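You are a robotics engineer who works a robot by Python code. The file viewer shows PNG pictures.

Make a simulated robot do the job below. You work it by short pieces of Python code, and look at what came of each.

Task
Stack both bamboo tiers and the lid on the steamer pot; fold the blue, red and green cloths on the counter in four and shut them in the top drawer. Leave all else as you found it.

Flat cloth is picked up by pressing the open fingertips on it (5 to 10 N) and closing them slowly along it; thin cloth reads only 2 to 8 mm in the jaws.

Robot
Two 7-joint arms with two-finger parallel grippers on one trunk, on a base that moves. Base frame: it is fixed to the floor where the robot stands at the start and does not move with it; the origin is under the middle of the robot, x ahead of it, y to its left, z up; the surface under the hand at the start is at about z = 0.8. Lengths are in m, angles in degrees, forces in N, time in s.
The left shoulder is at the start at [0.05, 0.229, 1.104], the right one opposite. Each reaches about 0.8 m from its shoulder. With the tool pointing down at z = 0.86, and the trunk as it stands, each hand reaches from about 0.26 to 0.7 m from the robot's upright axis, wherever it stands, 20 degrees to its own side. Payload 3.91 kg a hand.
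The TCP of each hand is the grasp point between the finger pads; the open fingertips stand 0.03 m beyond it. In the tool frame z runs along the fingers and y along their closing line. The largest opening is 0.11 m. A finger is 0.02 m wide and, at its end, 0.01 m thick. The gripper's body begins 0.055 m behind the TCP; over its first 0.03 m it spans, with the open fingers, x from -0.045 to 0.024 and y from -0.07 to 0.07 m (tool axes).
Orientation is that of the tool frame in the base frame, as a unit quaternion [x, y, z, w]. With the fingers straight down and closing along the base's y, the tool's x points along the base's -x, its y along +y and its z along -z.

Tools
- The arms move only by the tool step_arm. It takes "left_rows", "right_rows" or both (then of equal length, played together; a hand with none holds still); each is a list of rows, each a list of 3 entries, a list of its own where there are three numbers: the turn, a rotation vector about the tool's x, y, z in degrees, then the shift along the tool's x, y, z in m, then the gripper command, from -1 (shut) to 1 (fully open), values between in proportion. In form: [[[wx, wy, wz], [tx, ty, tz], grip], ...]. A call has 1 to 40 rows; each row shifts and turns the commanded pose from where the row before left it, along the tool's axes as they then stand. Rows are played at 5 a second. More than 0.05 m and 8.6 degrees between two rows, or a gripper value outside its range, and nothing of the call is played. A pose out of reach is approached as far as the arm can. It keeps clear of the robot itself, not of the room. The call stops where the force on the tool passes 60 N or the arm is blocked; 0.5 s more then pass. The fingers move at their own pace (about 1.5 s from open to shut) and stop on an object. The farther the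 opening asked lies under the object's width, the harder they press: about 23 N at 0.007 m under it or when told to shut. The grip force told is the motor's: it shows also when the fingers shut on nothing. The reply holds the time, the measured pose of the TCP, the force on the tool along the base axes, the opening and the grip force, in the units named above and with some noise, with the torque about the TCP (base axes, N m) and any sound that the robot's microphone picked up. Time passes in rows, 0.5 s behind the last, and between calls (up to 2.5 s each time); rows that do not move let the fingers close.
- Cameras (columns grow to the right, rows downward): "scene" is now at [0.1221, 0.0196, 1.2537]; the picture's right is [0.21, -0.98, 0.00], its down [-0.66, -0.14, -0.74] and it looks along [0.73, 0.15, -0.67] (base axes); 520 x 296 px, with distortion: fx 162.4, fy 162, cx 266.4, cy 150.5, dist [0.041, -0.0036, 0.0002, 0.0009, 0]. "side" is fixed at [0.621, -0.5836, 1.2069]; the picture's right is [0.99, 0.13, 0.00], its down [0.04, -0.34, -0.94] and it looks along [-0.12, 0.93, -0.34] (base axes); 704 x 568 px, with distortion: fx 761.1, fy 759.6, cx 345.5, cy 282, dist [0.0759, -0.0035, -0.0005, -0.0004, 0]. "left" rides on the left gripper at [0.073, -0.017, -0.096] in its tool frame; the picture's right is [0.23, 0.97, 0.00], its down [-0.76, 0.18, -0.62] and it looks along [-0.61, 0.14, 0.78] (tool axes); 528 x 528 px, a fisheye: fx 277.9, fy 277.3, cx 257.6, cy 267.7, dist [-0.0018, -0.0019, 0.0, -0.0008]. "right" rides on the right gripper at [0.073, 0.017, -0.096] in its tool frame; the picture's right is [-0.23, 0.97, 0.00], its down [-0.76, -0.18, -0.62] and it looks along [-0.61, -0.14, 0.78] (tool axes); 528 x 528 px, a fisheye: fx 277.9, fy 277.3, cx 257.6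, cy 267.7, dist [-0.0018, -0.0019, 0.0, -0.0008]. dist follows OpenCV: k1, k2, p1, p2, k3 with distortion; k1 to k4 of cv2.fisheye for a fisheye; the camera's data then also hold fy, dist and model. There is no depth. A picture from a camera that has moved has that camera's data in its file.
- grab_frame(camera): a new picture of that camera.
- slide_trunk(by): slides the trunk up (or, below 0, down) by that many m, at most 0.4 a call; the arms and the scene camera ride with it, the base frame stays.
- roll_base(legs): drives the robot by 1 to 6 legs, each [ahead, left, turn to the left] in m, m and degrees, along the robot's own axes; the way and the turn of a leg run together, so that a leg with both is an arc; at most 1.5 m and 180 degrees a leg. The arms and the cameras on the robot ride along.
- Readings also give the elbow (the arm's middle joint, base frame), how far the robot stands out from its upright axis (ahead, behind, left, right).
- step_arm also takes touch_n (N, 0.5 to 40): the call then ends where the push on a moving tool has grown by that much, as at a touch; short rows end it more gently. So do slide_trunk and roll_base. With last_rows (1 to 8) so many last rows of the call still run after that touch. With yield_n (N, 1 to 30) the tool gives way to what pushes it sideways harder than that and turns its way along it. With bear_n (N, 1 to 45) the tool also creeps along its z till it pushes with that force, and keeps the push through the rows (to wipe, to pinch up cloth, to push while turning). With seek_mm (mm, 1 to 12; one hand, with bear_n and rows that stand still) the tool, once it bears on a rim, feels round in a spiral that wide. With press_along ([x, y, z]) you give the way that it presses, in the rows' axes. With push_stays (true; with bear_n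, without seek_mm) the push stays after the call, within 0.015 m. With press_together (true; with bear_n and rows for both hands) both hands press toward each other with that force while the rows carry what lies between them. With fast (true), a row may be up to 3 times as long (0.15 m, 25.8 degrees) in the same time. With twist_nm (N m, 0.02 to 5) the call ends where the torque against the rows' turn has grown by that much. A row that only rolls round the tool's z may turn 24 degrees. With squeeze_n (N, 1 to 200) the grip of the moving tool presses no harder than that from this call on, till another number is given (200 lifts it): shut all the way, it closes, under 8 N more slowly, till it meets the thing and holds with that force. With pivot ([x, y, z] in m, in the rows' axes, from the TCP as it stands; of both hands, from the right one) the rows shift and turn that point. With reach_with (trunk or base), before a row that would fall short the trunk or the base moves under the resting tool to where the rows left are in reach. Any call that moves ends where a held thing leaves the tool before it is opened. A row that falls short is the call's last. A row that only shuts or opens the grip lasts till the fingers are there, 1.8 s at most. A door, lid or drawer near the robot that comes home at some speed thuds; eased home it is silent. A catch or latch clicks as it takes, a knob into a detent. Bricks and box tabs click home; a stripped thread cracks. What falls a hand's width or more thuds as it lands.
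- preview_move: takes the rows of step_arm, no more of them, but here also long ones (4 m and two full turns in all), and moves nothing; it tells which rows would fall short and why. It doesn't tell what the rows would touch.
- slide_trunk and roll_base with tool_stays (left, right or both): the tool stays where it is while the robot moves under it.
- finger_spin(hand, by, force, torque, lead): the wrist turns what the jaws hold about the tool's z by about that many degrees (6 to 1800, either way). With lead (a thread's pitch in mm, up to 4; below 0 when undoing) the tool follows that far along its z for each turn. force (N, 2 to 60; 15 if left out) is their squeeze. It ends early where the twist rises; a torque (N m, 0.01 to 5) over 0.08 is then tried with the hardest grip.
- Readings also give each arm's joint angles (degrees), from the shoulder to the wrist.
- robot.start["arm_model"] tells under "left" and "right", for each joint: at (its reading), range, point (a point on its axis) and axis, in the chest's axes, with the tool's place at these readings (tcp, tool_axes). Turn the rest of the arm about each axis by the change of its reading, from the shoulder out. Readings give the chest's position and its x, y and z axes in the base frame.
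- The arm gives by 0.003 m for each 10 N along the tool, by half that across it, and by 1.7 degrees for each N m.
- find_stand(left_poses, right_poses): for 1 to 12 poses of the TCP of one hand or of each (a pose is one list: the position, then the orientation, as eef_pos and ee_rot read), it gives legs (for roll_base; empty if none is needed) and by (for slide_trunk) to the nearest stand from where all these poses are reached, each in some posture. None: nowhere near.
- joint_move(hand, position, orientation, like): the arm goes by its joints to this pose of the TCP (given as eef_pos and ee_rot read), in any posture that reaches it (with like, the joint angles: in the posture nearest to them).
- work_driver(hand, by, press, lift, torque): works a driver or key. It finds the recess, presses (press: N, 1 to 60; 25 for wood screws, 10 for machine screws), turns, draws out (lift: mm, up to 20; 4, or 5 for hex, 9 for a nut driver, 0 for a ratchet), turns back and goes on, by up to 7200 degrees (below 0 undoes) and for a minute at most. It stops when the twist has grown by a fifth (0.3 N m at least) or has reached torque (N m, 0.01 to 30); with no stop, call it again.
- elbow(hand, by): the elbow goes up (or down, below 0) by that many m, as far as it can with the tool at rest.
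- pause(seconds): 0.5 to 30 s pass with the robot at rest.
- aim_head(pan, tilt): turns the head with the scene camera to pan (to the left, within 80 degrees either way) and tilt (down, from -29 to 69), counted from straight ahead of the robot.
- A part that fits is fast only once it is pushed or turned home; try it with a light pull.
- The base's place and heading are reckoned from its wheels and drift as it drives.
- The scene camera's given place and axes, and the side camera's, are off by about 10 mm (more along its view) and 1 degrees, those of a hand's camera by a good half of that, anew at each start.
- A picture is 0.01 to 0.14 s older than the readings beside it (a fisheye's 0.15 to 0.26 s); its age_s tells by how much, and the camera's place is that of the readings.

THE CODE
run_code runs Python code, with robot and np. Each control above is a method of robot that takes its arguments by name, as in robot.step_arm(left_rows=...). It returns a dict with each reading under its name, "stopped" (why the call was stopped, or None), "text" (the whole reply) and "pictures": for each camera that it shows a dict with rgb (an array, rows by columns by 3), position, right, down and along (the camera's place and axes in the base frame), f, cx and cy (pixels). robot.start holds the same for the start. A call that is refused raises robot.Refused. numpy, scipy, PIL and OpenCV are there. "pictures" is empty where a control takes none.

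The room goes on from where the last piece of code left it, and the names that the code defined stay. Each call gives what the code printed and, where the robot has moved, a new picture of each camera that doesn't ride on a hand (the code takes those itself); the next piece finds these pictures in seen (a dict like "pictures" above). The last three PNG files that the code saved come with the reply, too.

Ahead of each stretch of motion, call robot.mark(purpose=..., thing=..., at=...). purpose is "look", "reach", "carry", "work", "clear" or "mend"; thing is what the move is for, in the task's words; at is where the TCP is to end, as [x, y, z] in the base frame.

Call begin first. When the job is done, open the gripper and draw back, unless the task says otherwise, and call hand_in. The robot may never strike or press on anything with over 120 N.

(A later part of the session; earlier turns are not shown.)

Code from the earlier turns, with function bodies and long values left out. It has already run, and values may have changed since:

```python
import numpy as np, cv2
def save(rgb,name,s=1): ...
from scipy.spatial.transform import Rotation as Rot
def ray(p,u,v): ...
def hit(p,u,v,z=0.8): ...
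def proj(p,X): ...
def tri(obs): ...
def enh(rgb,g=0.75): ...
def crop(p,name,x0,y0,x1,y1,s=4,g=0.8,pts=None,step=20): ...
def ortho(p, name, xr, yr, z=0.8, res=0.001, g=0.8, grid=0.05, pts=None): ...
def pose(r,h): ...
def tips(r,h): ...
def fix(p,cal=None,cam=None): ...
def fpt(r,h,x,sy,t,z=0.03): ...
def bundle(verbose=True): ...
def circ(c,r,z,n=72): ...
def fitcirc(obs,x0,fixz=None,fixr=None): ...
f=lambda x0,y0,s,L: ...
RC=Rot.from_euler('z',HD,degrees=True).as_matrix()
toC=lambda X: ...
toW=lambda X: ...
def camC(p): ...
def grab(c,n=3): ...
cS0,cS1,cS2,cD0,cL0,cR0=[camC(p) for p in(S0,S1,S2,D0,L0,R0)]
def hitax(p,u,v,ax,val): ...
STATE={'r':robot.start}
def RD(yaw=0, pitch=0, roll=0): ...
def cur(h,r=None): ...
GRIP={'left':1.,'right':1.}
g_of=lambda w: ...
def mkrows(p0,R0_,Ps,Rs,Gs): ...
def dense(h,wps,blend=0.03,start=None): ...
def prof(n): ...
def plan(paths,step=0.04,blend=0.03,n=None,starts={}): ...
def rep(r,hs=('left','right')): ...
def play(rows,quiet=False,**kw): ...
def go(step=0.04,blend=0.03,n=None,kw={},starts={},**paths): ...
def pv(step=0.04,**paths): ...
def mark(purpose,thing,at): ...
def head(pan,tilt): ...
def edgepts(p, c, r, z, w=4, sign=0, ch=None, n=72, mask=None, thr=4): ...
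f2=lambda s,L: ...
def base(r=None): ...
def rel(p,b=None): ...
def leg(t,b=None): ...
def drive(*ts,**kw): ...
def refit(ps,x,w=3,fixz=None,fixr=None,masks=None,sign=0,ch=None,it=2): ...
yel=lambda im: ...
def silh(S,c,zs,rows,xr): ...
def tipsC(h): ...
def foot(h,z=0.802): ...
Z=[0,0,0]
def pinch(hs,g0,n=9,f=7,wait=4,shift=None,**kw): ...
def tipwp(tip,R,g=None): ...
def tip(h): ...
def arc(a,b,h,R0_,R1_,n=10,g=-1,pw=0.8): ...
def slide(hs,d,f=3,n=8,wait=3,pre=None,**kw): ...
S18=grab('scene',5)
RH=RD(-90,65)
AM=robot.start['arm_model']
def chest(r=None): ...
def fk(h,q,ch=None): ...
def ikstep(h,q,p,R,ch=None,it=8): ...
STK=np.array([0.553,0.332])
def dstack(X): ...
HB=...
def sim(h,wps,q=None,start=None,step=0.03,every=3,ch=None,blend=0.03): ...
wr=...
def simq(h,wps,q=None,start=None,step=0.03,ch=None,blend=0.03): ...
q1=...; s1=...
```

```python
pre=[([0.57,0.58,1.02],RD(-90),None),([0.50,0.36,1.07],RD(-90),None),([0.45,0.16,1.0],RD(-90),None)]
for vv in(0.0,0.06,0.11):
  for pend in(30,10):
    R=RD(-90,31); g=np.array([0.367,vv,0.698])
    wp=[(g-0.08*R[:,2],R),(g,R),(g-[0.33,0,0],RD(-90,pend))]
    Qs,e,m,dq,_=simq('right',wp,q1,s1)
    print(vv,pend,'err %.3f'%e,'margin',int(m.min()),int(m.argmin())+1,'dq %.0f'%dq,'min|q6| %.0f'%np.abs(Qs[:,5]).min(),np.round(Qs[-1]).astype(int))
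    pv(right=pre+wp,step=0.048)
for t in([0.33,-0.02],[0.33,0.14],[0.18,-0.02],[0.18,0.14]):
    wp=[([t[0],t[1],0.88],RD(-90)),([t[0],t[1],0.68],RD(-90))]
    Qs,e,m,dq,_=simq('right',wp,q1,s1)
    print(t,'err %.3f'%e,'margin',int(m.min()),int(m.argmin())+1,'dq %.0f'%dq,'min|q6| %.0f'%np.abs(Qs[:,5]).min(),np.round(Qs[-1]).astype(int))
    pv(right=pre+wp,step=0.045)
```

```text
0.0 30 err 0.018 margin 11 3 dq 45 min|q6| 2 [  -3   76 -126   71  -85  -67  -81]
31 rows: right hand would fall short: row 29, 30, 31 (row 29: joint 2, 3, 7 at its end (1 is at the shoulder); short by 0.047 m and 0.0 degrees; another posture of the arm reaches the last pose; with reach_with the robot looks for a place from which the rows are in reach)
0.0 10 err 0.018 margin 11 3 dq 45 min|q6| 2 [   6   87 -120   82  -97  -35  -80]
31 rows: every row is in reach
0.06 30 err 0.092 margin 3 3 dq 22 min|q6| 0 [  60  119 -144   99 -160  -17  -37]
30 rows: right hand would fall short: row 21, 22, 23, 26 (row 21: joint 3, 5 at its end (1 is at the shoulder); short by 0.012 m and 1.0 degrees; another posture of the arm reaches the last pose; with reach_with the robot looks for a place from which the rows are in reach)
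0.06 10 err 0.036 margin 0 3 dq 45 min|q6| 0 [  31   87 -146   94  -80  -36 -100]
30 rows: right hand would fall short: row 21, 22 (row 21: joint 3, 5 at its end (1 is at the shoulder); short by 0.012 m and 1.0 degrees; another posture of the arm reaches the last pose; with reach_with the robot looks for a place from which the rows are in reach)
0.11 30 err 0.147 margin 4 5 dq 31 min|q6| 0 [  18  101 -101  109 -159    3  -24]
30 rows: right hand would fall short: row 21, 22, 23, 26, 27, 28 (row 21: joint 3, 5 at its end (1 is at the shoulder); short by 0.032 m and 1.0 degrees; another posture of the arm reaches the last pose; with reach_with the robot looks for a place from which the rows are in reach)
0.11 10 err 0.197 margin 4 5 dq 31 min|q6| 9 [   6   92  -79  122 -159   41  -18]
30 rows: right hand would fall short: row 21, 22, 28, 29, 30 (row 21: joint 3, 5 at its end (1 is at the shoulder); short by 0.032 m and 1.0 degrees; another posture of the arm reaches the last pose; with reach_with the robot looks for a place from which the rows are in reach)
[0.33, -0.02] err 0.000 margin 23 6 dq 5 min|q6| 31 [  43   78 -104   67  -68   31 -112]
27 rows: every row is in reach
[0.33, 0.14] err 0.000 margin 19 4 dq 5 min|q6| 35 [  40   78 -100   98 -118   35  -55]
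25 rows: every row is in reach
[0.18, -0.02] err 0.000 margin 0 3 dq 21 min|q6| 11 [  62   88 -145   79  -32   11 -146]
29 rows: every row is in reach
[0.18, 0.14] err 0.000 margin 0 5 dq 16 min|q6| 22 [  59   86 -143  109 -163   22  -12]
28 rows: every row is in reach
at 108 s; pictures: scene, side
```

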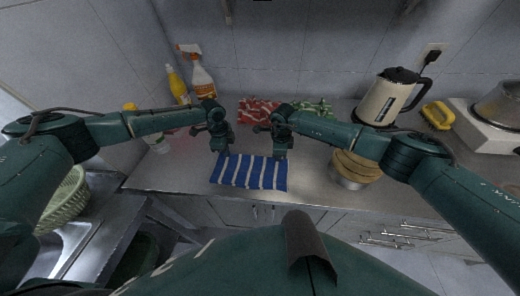

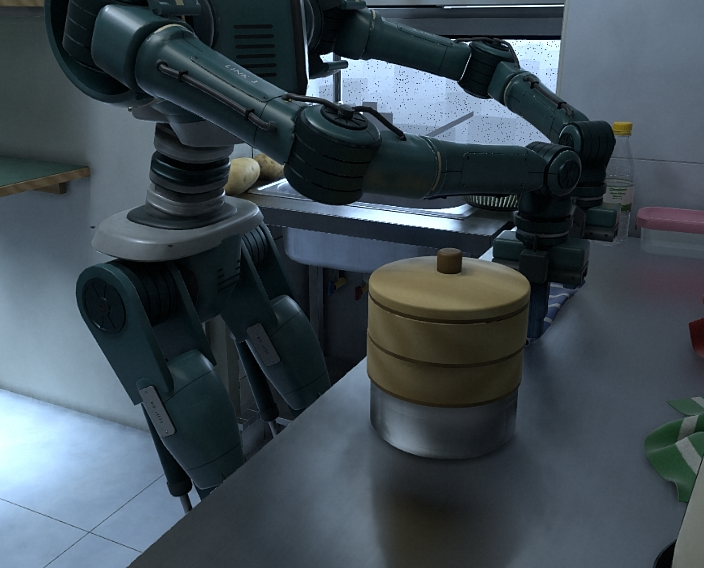

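```python
RK=RD(-90,30); gk=np.array([0.367,0.005,0.699])
wr=[([0.57,0.58,1.02],RD(-90),None),([0.51,0.36,1.07],RD(-90),None),([0.46,0.12,1.02],RD(-90),g_of(0.06)),([0.36,0.0,0.88],RD(-90,15),1),(gk-0.09*RK[:,2],RK,1)]
q2,s2=sim('right',wr,every=4)
sim('right',[(gk,RK),(gk+[-0.06,0,0],RD(-90,10)),([0.04,0.005,0.715],RD(-90,0))],q2,s2,every=1,blend=0.005)
pv(right=wr+[(gk,RK),(gk+[-0.06,0,0],RD(-90,10)),([0.04,0.005,0.715],RD(-90,0))],step=0.045);
```

```text
4 [0.577 0.588 0.92 ] elb [0.43 0.32 1.1 ] q [  74   10  -81   76 -107   92  -26] err 0.000 arm-stack 0.079 hand-stack 0.117
8 [0.566 0.563 1.022] elb [0.44 0.3  1.15] q [ 82  14 -75  85 -99 103 -22] err 0.000 arm-stack 0.123 hand-stack 0.151
12 [0.536 0.455 1.048] elb [0.4  0.2  1.15] q [ 82  34 -70 102 -94 106 -24] err 0.000 arm-stack 0.159 hand-stack 0.073
16 [0.507 0.345 1.066] elb [0.33 0.12 1.16] q [ 81  53 -65 111 -89 108 -34] err 0.000 arm-stack 0.203 hand-stack 0.058
20 [0.484 0.233 1.044] elb [0.24 0.07 1.17] q [ 75  73 -64 112 -90 103 -52] err 0.000 arm-stack 0.212 hand-stack 0.067
24 [0.458 0.124 1.017] elb [0.17 0.05 1.18] q [ 70  87 -65 106 -90  95 -72] err 0.000 arm-stack 0.233 hand-stack 0.153
28 [0.405 0.054 0.943] elb [0.09 0.05 1.22] q [ 61 103 -77 107 -89  65 -85] err 0.000 arm-stack 0.247 hand-stack 0.170
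32 [0.352 0.001 0.859] elb [0.06 0.06 1.23] q [  58  108  -98  101  -82   34 -103] err 0.000 arm-stack 0.296 hand-stack 0.233
36 [0.322 0.005 0.777] elb [0.06 0.06 1.18] q [  81  106 -135   95  -54    9 -138] err 0.000 arm-stack 0.329 hand-stack 0.267
right min arm-stack 0.051 hand-stack 0.058 max err 0.000
1 [0.327 0.005 0.768] elb [0.06 0.06 1.18] q [  85  105 -140   94  -53    8 -139] err 0.000 arm-stack 0.325 hand-stack 0.263
2 [0.337 0.005 0.752] elb [0.09 0.05 1.18] q [  81  100 -140   92  -36    4 -152] err 0.005 arm-stack 0.314 hand-stack 0.256
3 [0.351 0.005 0.726] elb [0.13 0.05 1.17] q [  77   93 -140   90  -31    1 -152] err 0.014 arm-stack 0.293 hand-stack 0.246
4 [0.366 0.005 0.701] elb [0.16 0.05 1.15] q [  34   85  -99   84  -48   -3 -132] err 0.013 arm-stack 0.275 hand-stack 0.236
5 [0.352 0.005 0.699] elb [0.13 0.05 1.13] q [ -24   82  -35   80  -49    7 -138] err 0.000 arm-stack 0.298 hand-stack 0.239
6 [0.337 0.005 0.699] elb [0.14 0.05 1.14] q [ -12   85  -51   81  -60    9 -124] err 0.000 arm-stack 0.298 hand-stack 0.243
7 [0.321 0.005 0.699] elb [0.14 0.05 1.15] q [  -6   86  -57   82  -71   13 -112] err 0.000 arm-stack 0.298 hand-stack 0.248
8 [0.304 0.005 0.699] elb [0.14 0.05 1.15] q [  -6   87  -58   83  -76   17 -106] err 0.000 arm-stack 0.299 hand-stack 0.254
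9 [0.274 0.005 0.701] elb [0.14 0.05 1.17] q [  -9   90  -60   85  -70   13 -111] err 0.000 arm-stack 0.316 hand-stack 0.274
10 [0.245 0.005 0.703] elb [0.14 0.05 1.18] q [ -11   92  -63   87  -60    9 -120] err 0.000 arm-stack 0.334 hand-stack 0.295
11 [0.216 0.005 0.704] elb [0.14 0.05 1.19] q [  -8   93  -71   89  -41    6 -138] err 0.000 arm-stack 0.353 hand-stack 0.316
12 [0.186 0.005 0.706] elb [0.13 0.05 1.19] q [   7   94  -90   90  -18    5 -162] err 0.000 arm-stack 0.372 hand-stack 0.339
13 [0.157 0.005 0.708] elb [0.11 0.05 1.19] q [  38   96 -122   91  -20    5 -164] err 0.000 arm-stack 0.391 hand-stack 0.362
14 [0.128 0.005 0.71 ] elb [0.1  0.05 1.2 ] q [  54   99 -139   91  -22    5 -165] err 0.000 arm-stack 0.410 hand-stack 0.385
15 [0.099 0.005 0.711] elb [0.09 0.05 1.2 ] q [  51  101 -139   92  -23    5 -165] err 0.006 arm-stack 0.422 hand-stack 0.409
16 [0.069 0.005 0.713] elb [0.08 0.05 1.21] q [  49  102 -139   93  -24    4 -165] err 0.013 arm-stack 0.432 hand-stack 0.433
17 [0.05  0.005 0.714] elb [0.08 0.05 1.21] q [  47  103 -139   94  -25    4 -165] err 0.017 arm-stack 0.439 hand-stack 0.450
18 [0.04  0.005 0.715] elb [0.08 0.05 1.22] q [  46  103 -139   94  -25    3 -165] err 0.020 arm-stack 0.442 hand-stack 0.458
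right min arm-stack 0.275 hand-stack 0.236 max err 0.020
35 rows: every row is in reach
at 108 s; pictures: scene, side
```

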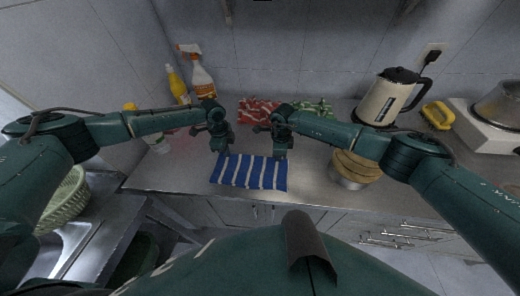

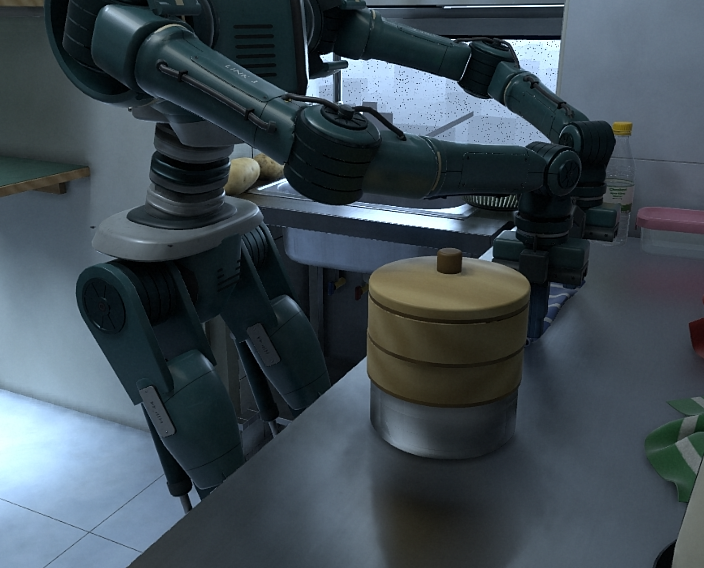

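```python
c0,Rc0=chest()
wr=[([0.57,0.58,1.02],RD(-90),None),([0.51,0.36,1.07],RD(-90),None),([0.44,0.10,1.03],RD(-90),None)]
for dz in(0.16,0.22,0.28):
  ch=(c0-[0,0,dz],Rc0)
  for vv in(0.0,0.06):
    for pit in(30,55):
        R=RD(-90,pit); g=np.array([0.367,vv,0.699]) if pit==30 else np.array([0.408,vv,0.715])
        a=g-0.09*R[:,2]
        q2,s2=sim('right',wr+[(a+[0,0,dz],R)],every=0) if False else (None,None)
        Qs,e,m,dq,s2=simq('right',wr+[(a+[0,0,dz],R)])
        Q2,e2,m2,dq2,_=simq('right',[(g,R),(g-[0.33,0,0],R)],Qs[-1],(a,R),ch=ch,blend=0.005)
        print(dz,vv,pit,'err %.3f %.3f'%(e,e2),'margin',int(m2.min()),int(m2.argmin())+1,'dq %.0f %.0f'%(dq,dq2),'q6',int(Q2[:,5].min()),int(Q2[:,5].max()),np.round(Q2[0]).astype(int),np.round(Q2[-1]).astype(int))
```

```text
0.16 0.0 30 err 0.000 0.045 margin 3 2 dq 11 14 q6 23 36 [  74  126 -101  111  -76   37 -116] [  72  143 -127  101  -51   31 -163]
0.16 0.0 55 err 0.000 0.084 margin 0 7 dq 14 14 q6 17 51 [ 102  137 -120  108  -60   28 -147] [  91  143 -122   86  -38   51 -172]
0.16 0.06 30 err 0.000 0.045 margin 0 2 dq 12 17 q6 10 31 [  70  128 -100  124  -89   32  -99] [  66  146 -133  116  -56   16 -159]
0.16 0.06 55 err 0.000 0.098 margin 3 2 dq 18 15 q6 -1 19 [  95  138 -122  121  -70   17 -136] [  73  143 -134  122  -56    2 -157]
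0.22 0.0 30 err 0.000 0.050 margin 1 2 dq 10 16 q6 31 49 [  78  130  -91  113  -75   49 -113] [  66  146 -118  100  -41   41 -168]
0.22 0.0 55 err 0.000 0.102 margin 2 2 dq 11 15 q6 21 68 [  98  138 -108  112  -63   33 -137] [  97  144 -108   82  -47   68 -163]
0.22 0.06 30 err 0.000 0.065 margin 0 2 dq 10 17 q6 16 46 [  76  133  -90  126  -83   46 -101] [  56  147 -124  121  -53   17 -156]
0.22 0.06 55 err 0.000 0.117 margin 3 2 dq 11 16 q6 -4 24 [  92  141 -110  126  -72   24 -126] [  62  144 -127  130  -57   -4 -150]
0.28 0.0 30 err 0.000 0.089 margin 1 2 dq 8 28 q6 35 61 [  81  131  -81  113  -74   62 -111] [  70  145 -105   98  -54   56 -150]
0.28 0.0 55 err 0.000 0.104 margin 0 2 dq 8 16 q6 28 75 [  96  139  -97  115  -65   41 -129] [ 100  147  -98   85  -53   76 -154]
0.28 0.06 30 err 0.000 0.095 margin 0 2 dq 8 25 q6 10 59 [  81  134  -80  126  -78   60 -100] [  43  147 -116  128  -55   11 -146]
0.28 0.06 55 err 0.000 0.142 margin 0 2 dq 8 17 q6 -4 35 [  93  144  -97  128  -73   35 -118] [  55  147 -117  134  -57   -4 -141]
at 108 s; pictures: none, as the robot has not moved
```

```python
mark('reach','blue cloth',[0.526,0.698,0.845])
pl,_=cur('left')
r=go(right=[([0.575,0.585,1.02],RD(-90),None),([0.51,0.37,1.075],RD(-90),None),([0.45,0.16,1.04],RD(-90),g_of(0.04))],
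     left=[(pl+[0,0,0.04],RD(-90),None),([0.57,0.80,0.90],RD(-50),g_of(0.04)),([0.526,0.70,0.89],RD(0),g_of(0.08)),([0.526,0.698,0.86],RD(0),g_of(0.08))],blend=0.02)
L14=grab('left',5); S19=grab('scene',5)
fp=foot('left',0.804)
ortho(L14,'a.png',(0.40,0.66),(0.50,0.90),z=0.804,res=0.0004,grid=0.02,g=0.6,pts=fp); ortho(S19,'b.png',(0.40,0.66),(0.50,0.90),z=0.804,res=0.0004,grid=0.02,pts=fp)
```

```text
right p [0.4495 0.1599 1.0393] yaw -89.8 z [ 0.006 -0.002 -1.   ] F [0.2 0.2 0. ] T [-0.03  0.02  0.01] gap 0.0403 gf 0.0 elb [0.17 0.05 1.19] q [80.0, 86.5, -71.7, 112.4, -87.6, 97.7, -64.5]
left p [0.5272 0.6971 0.8576] yaw 0.4 z [ 0.002  0.002 -1.   ] F [-0.1  0.2 -0.1] T [-0.02 -0.02  0.  ] gap 0.0795 gf 0.1 elb [0.39 0.96 1.09] q [68.1, 32.2, -87.2, 98.0, 70.2, -84.0, 67.1]
t 112.3 stopped None base [0.089 0.589] -0.6 chest z 1.1872
  >> left joints allow a turn about the tool's z of: [240.0, -110.0] | right joints allow a turn about the tool's z of: [230.0, -100.0] | stops so far: 1
at 112 s; pictures: scene, side, a.png, b.png
```

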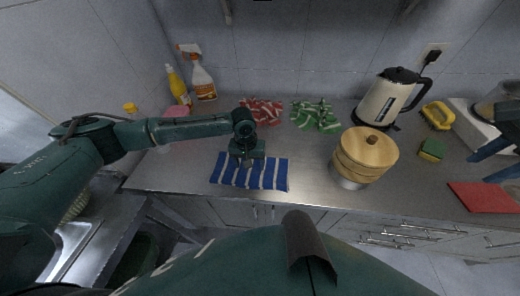

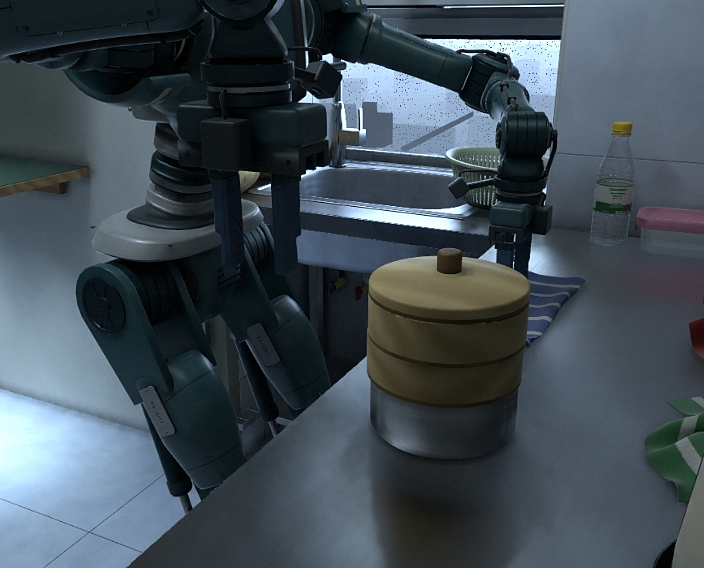

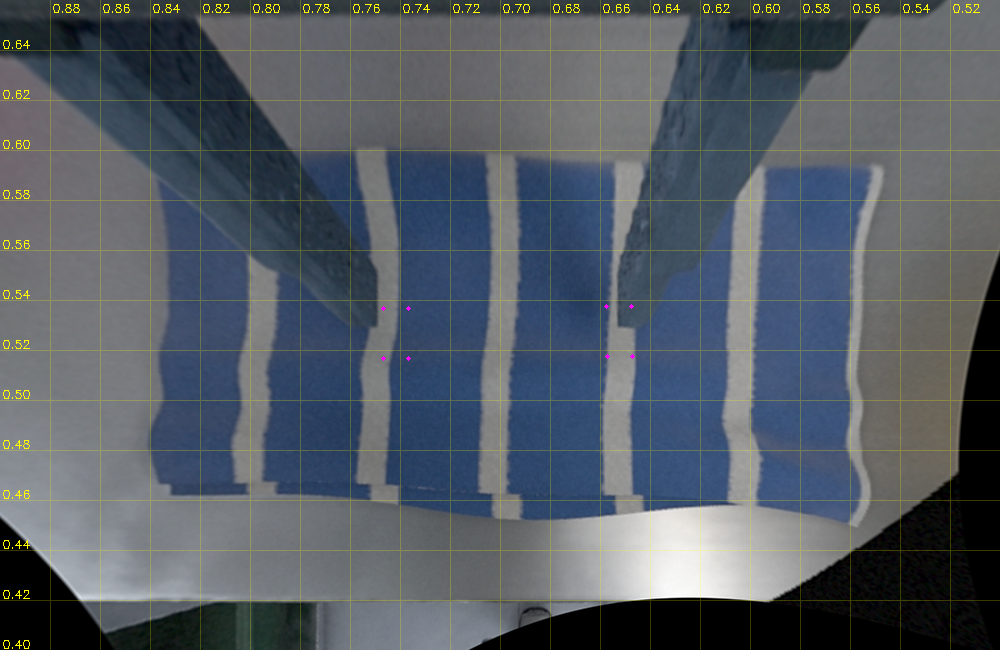

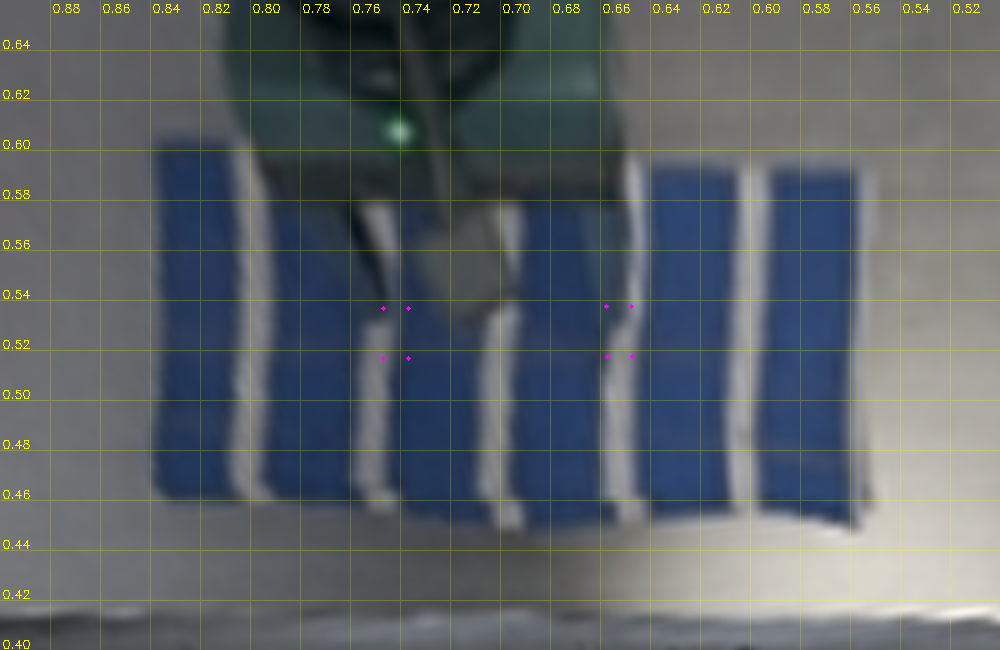

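```python
def pinch(hs,g0,n=8,f=7,wait=3,**kw):
    rows={}
    for h in hs:
        rows[h]=[[Z,Z,GRIP[h]]]*wait+[[Z,[0,0,0.0001],g_of(g0*(1-(i+1)/n))] for i in range(n)]+[[Z,Z,-1]]
    return play(rows,bear_n=f,**kw)
mark('reach','blue cloth',[0.529,0.6955,0.835])
r=go(left=[([0.529,0.6955,0.838],RD(-2),None)],step=0.012)
mark('work','blue cloth',[0.529,0.6955,0.835])
r=pinch(['left'],0.08,n=10)
L15=grab('left',3); S20=grab('scene',4)
crop(L15,'a.png',0,0,528,400,s=2,step=40); crop(S20,'b.png',190,120,320,210,s=8,step=10)
```

```text
left p [0.5286 0.6963 0.8383] yaw -2.1 z [ 0.002  0.002 -1.   ] F [-0.1 -0.1 -0.4] T [ 0.04 -0.01  0.  ] gap 0.0795 gf 0.1 elb [0.39 0.96 1.08] q [66.5, 31.3, -88.1, 95.9, 68.7, -81.9, 64.0]
t 113.1 stopped None base [0.089 0.589] -0.6 chest z 1.1872
  >> left joints allow a turn about the tool's z of: [240.0, -140.0] | stops so far: 1
left p [0.5292 0.6954 0.8351] yaw -2.1 z [ 0.004  0.003 -1.   ] F [-0.9 -0.7  7.4] T [0.02 0.04 0.01] gap 0.0085 gf 4.8 elb [0.39 0.96 1.08] q [65.9, 31.0, -87.9, 95.3, 68.1, -81.7, 63.8]
t 122.7 stopped None base [0.089 0.589] -0.6 chest z 1.1873
  >> left joints allow a turn about the tool's z of: [240.0, -140.0] | stops so far: 1
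at 123 s; pictures: scene, side, a.png, b.png
```

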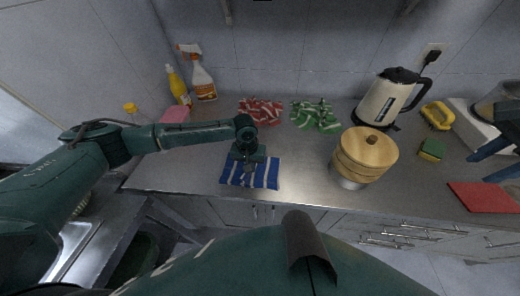

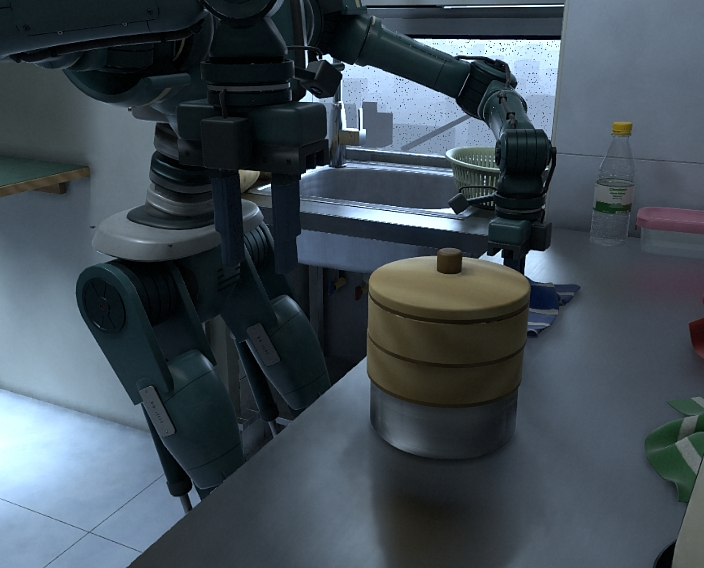

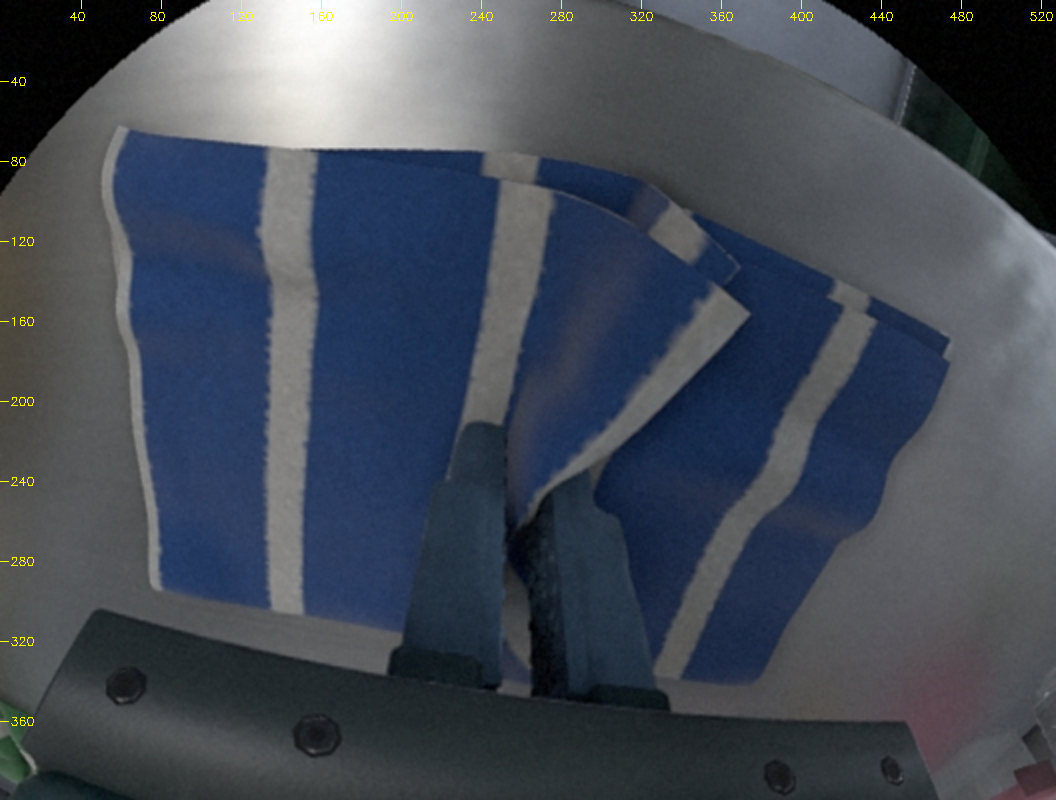

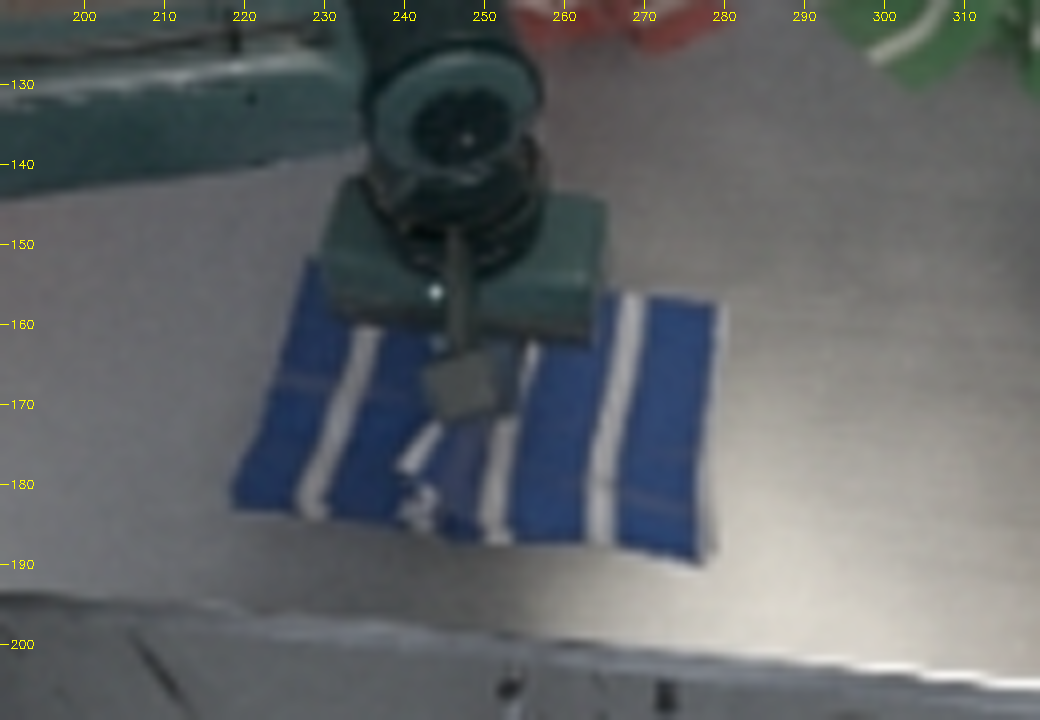

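```python
p,R=cur('left')
mark('work','blue cloth',[0.529,0.56,0.95])
r=go(left=[(p+[0,-0.015,0.075],RD(0),-1),([0.529,0.63,0.948],RD(0),-1),([0.529,0.56,0.95],RD(0),-1)],step=0.022,blend=0.02)
L16=grab('left',3); S21=grab('scene',4); D12=grab('side'); R17=grab('right')
crop(L16,'a.png',0,0,528,400,s=2,step=40); crop(S21,'b.png',230,100,360,210,s=8,step=10); crop(D12,'c.png',400,180,620,380,s=4)
```

```text
left p [0.5283 0.5607 0.9461] yaw -0.1 z [-0.002  0.002 -1.   ] F [-0.1 -0.1 -0.2] T [ 0.02 -0.02 -0.01] gap 0.0041 gf 21.7 elb [0.44 0.85 1.12] q [76.1, 9.5, -81.9, 87.0, 76.0, -95.0, 76.1]
t 125.6 stopped None base [0.089 0.589] -0.6 chest z 1.1872
  >> left joints allow a turn about the tool's z of: [250.0, -100.0] | stops so far: 1
at 126 s; pictures: scene, side, a.png, b.png, c.png
```

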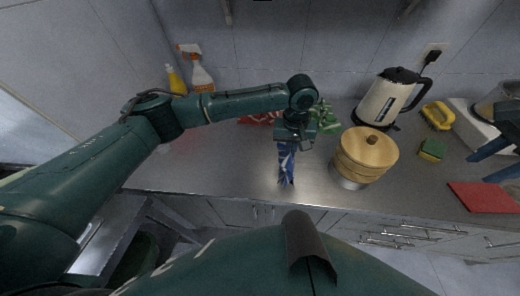

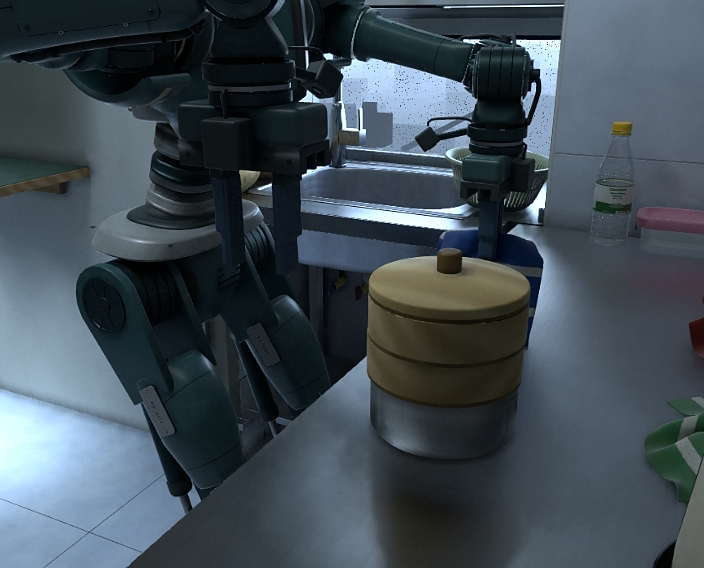

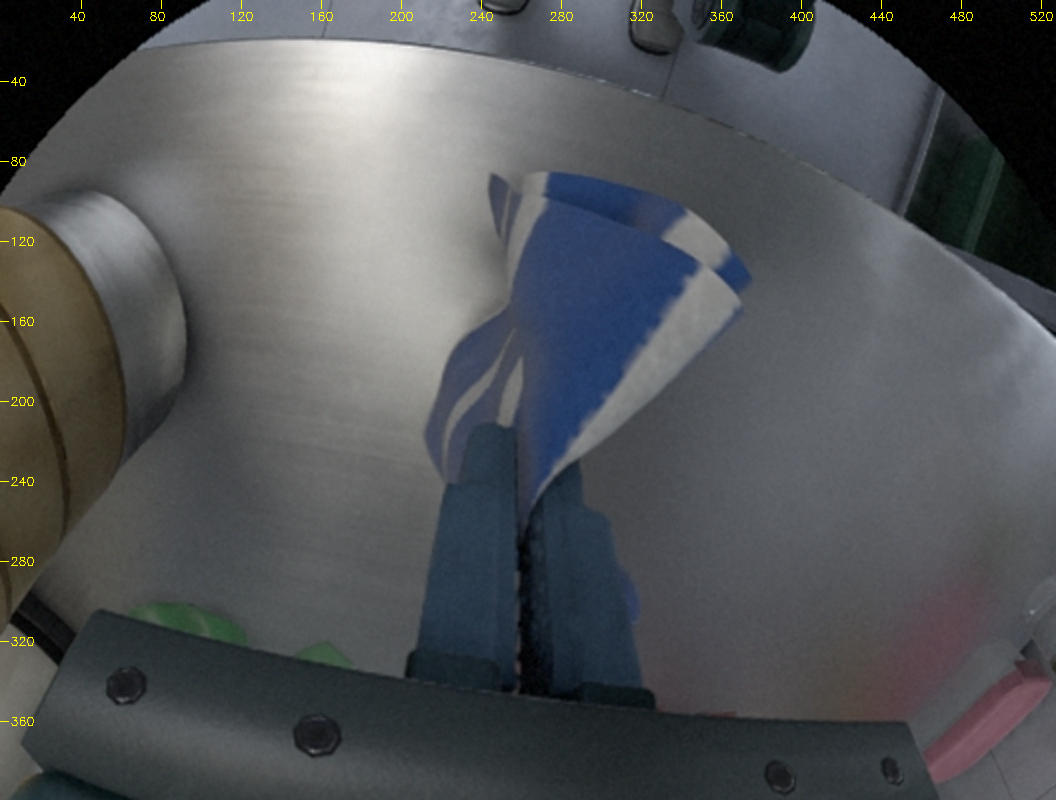

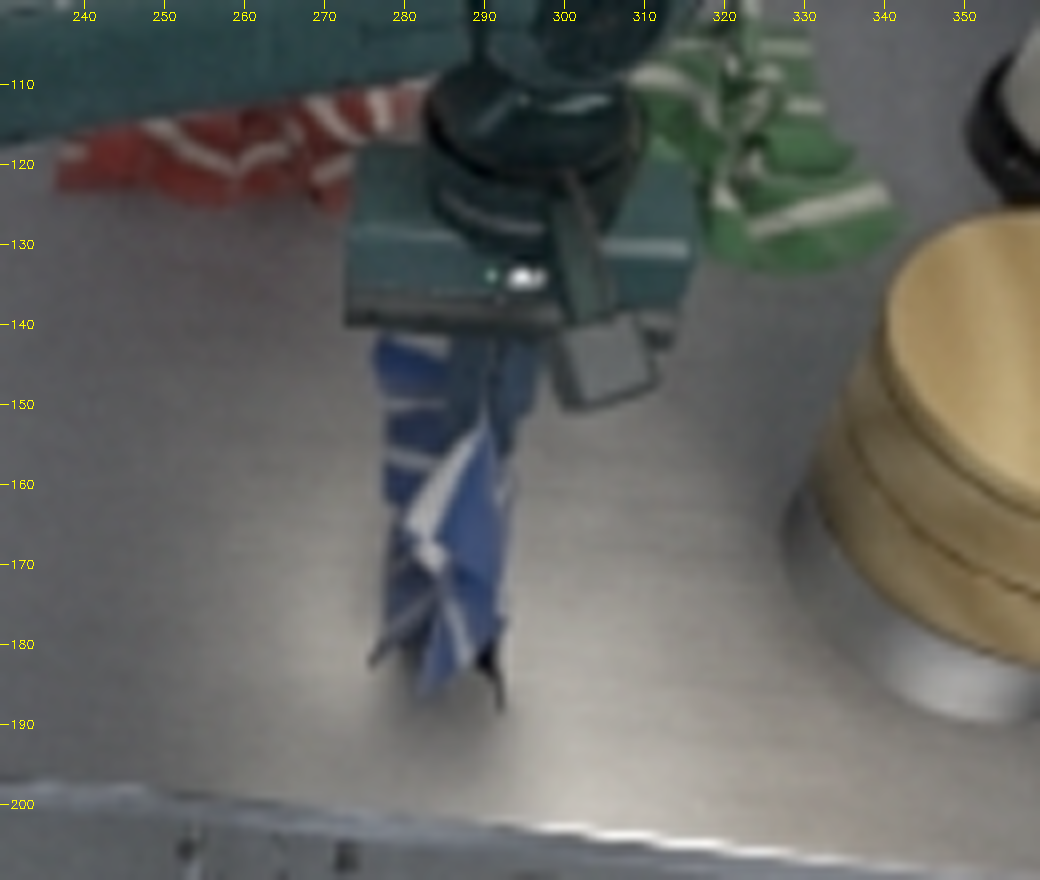

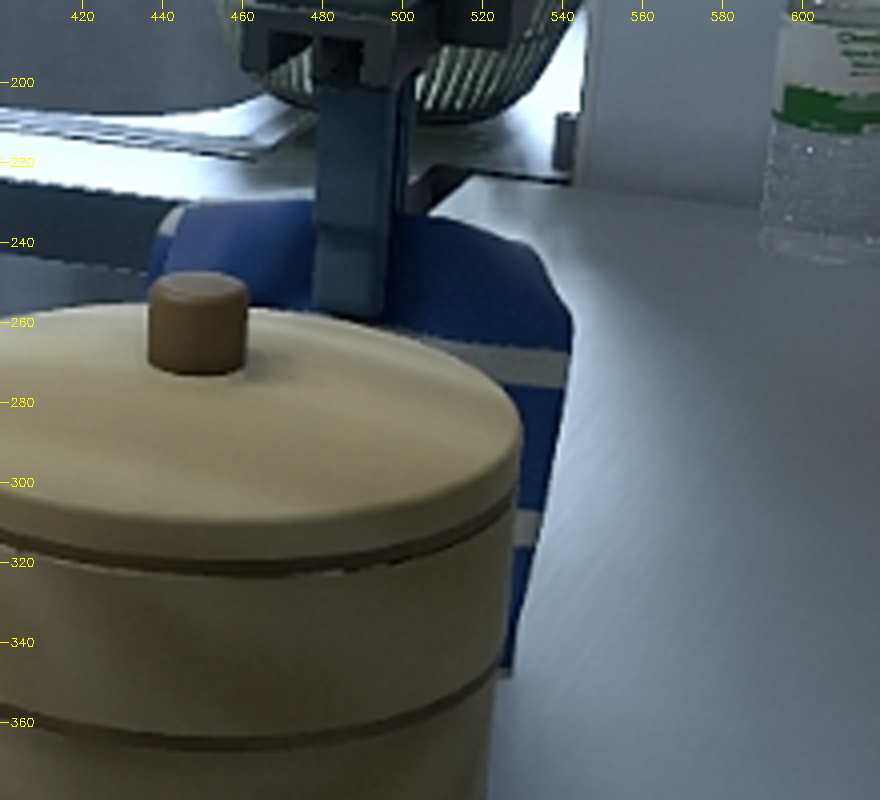

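```python
mark('work','blue cloth',[0.529,0.745,0.84])
wp=[tipwp([0.529,0.59,0.897],RD(0,0,-5),-1),tipwp([0.529,0.63,0.878],RD(0,0,-15),-1),tipwp([0.529,0.68,0.845],RD(0,0,-30),-1),tipwp([0.529,0.725,0.817],RD(0,0,-40),-1)]
r=go(left=wp,step=0.018,blend=0.01)
L17=grab('left',3); S22=grab('scene',4)
crop(L17,'a.png',0,0,528,400,s=2,step=40); crop(S22,'b.png',190,120,320,210,s=8,step=10)
```

```text
left p [0.5294 0.7445 0.8398] yaw -0.3 z [ 0.002 -0.641 -0.767] F [ 0.   0.  -0.2] T [ 0.02 -0.02  0.  ] gap 0.0041 gf 21.9 elb [0.3  1.04 1.05] q [46.1, 51.1, -66.9, 94.7, 98.1, -56.7, 27.0]
t 129.6 stopped None base [0.089 0.589] -0.6 chest z 1.1869
  >> left joints allow a turn about the tool's z of: [200.0, -150.0] | stops so far: 1
at 130 s; pictures: scene, side, a.png, b.png
```

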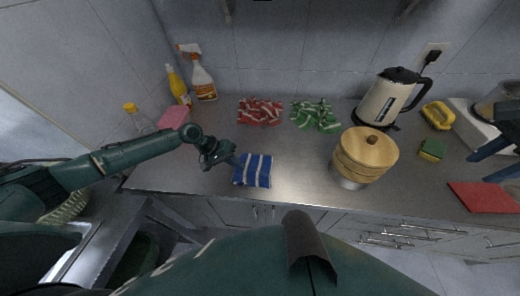

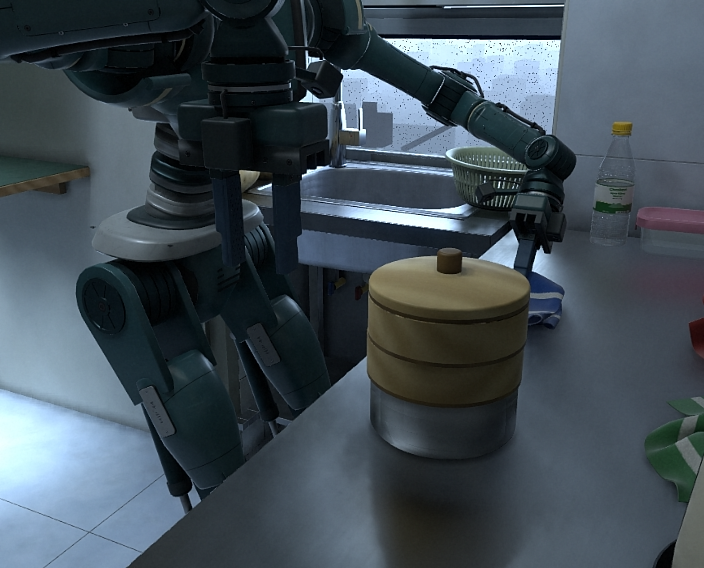

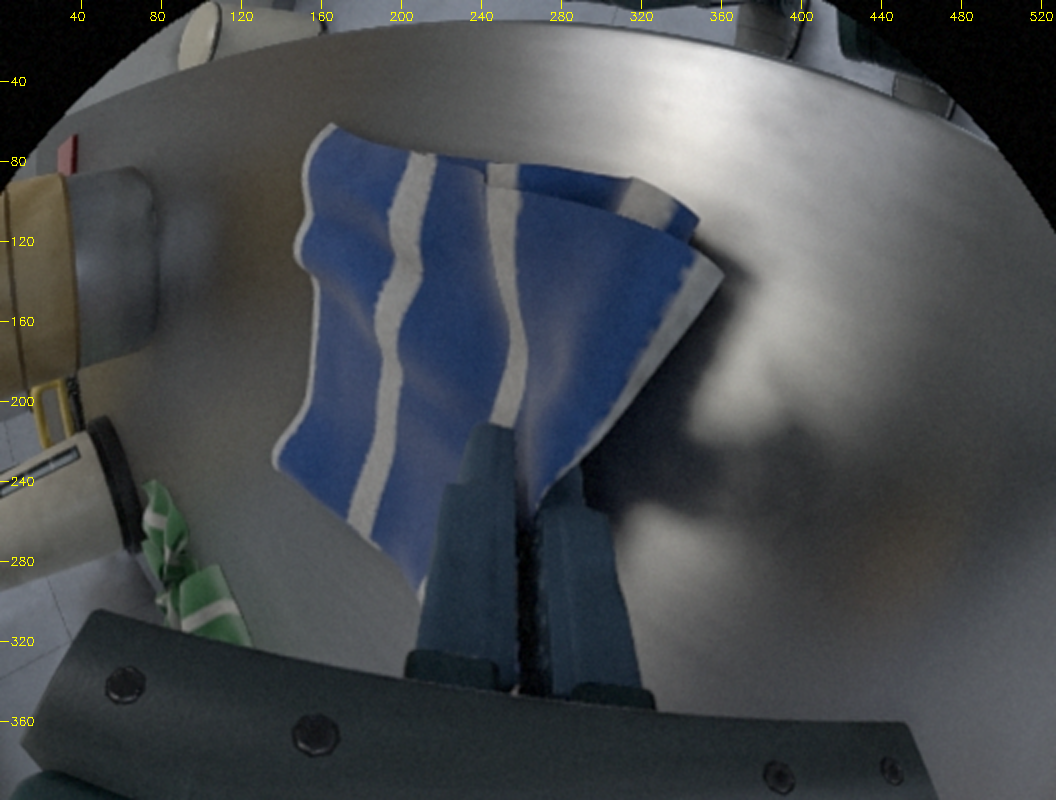

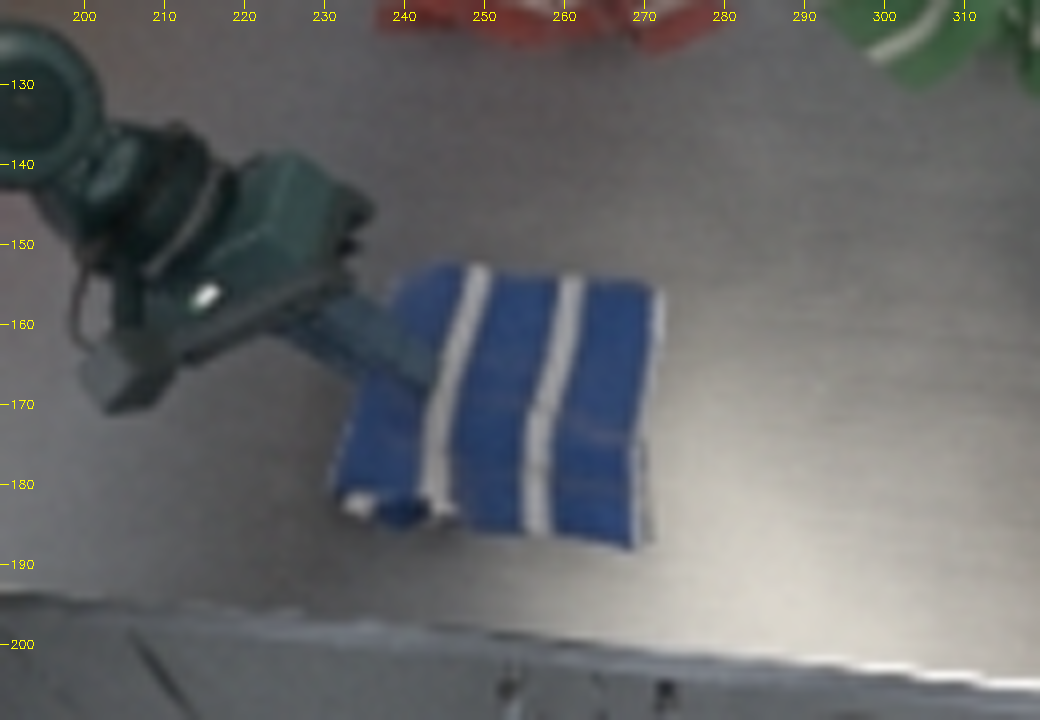

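```python
p,R=cur('left')
mark('clear','blue cloth',[0.52,0.84,0.95])
r=go(left=[(p-0.012*R[:,1],R,g_of(0.03))],n=2,kw=dict(quiet=True))
p2=p-0.012*R[:,1]
r=go(left=[(p2+[0,0.055,0.006],R,None),([0.52,0.83,0.90],RD(0,0,-20),None),([0.50,0.80,0.96],RD(0),g_of(0.04))],step=0.022,blend=0.012)
L18=grab('left',5); S23=grab('scene',6); D13=grab('side')
ortho(L18,'a.png',(0.40,0.66),(0.55,0.85),z=0.808,res=0.0003,grid=0.02,g=0.6); crop(S23,'b.png',215,135,295,205,s=12,step=10); crop(D13,'c.png',490,250,600,350,s=8,g=0.6)
```

```text
left p [0.5    0.8007 0.9593] yaw 0.1 z [-0.002 -0.002 -1.   ] F [ 0.1 -0.4 -0.2] T [0.07 0.02 0.  ] gap 0.0385 gf 0.0 elb [0.33 1.05 1.12] q [70.0, 52.5, -73.0, 114.2, 79.5, -95.6, 59.8]
t 133.7 stopped None base [0.089 0.589] -0.6 chest z 1.1873
  >> left joints allow a turn about the tool's z of: [230.0, -110.0] | stops so far: 1
at 134 s; pictures: scene, side, a.png, b.png, c.png
```

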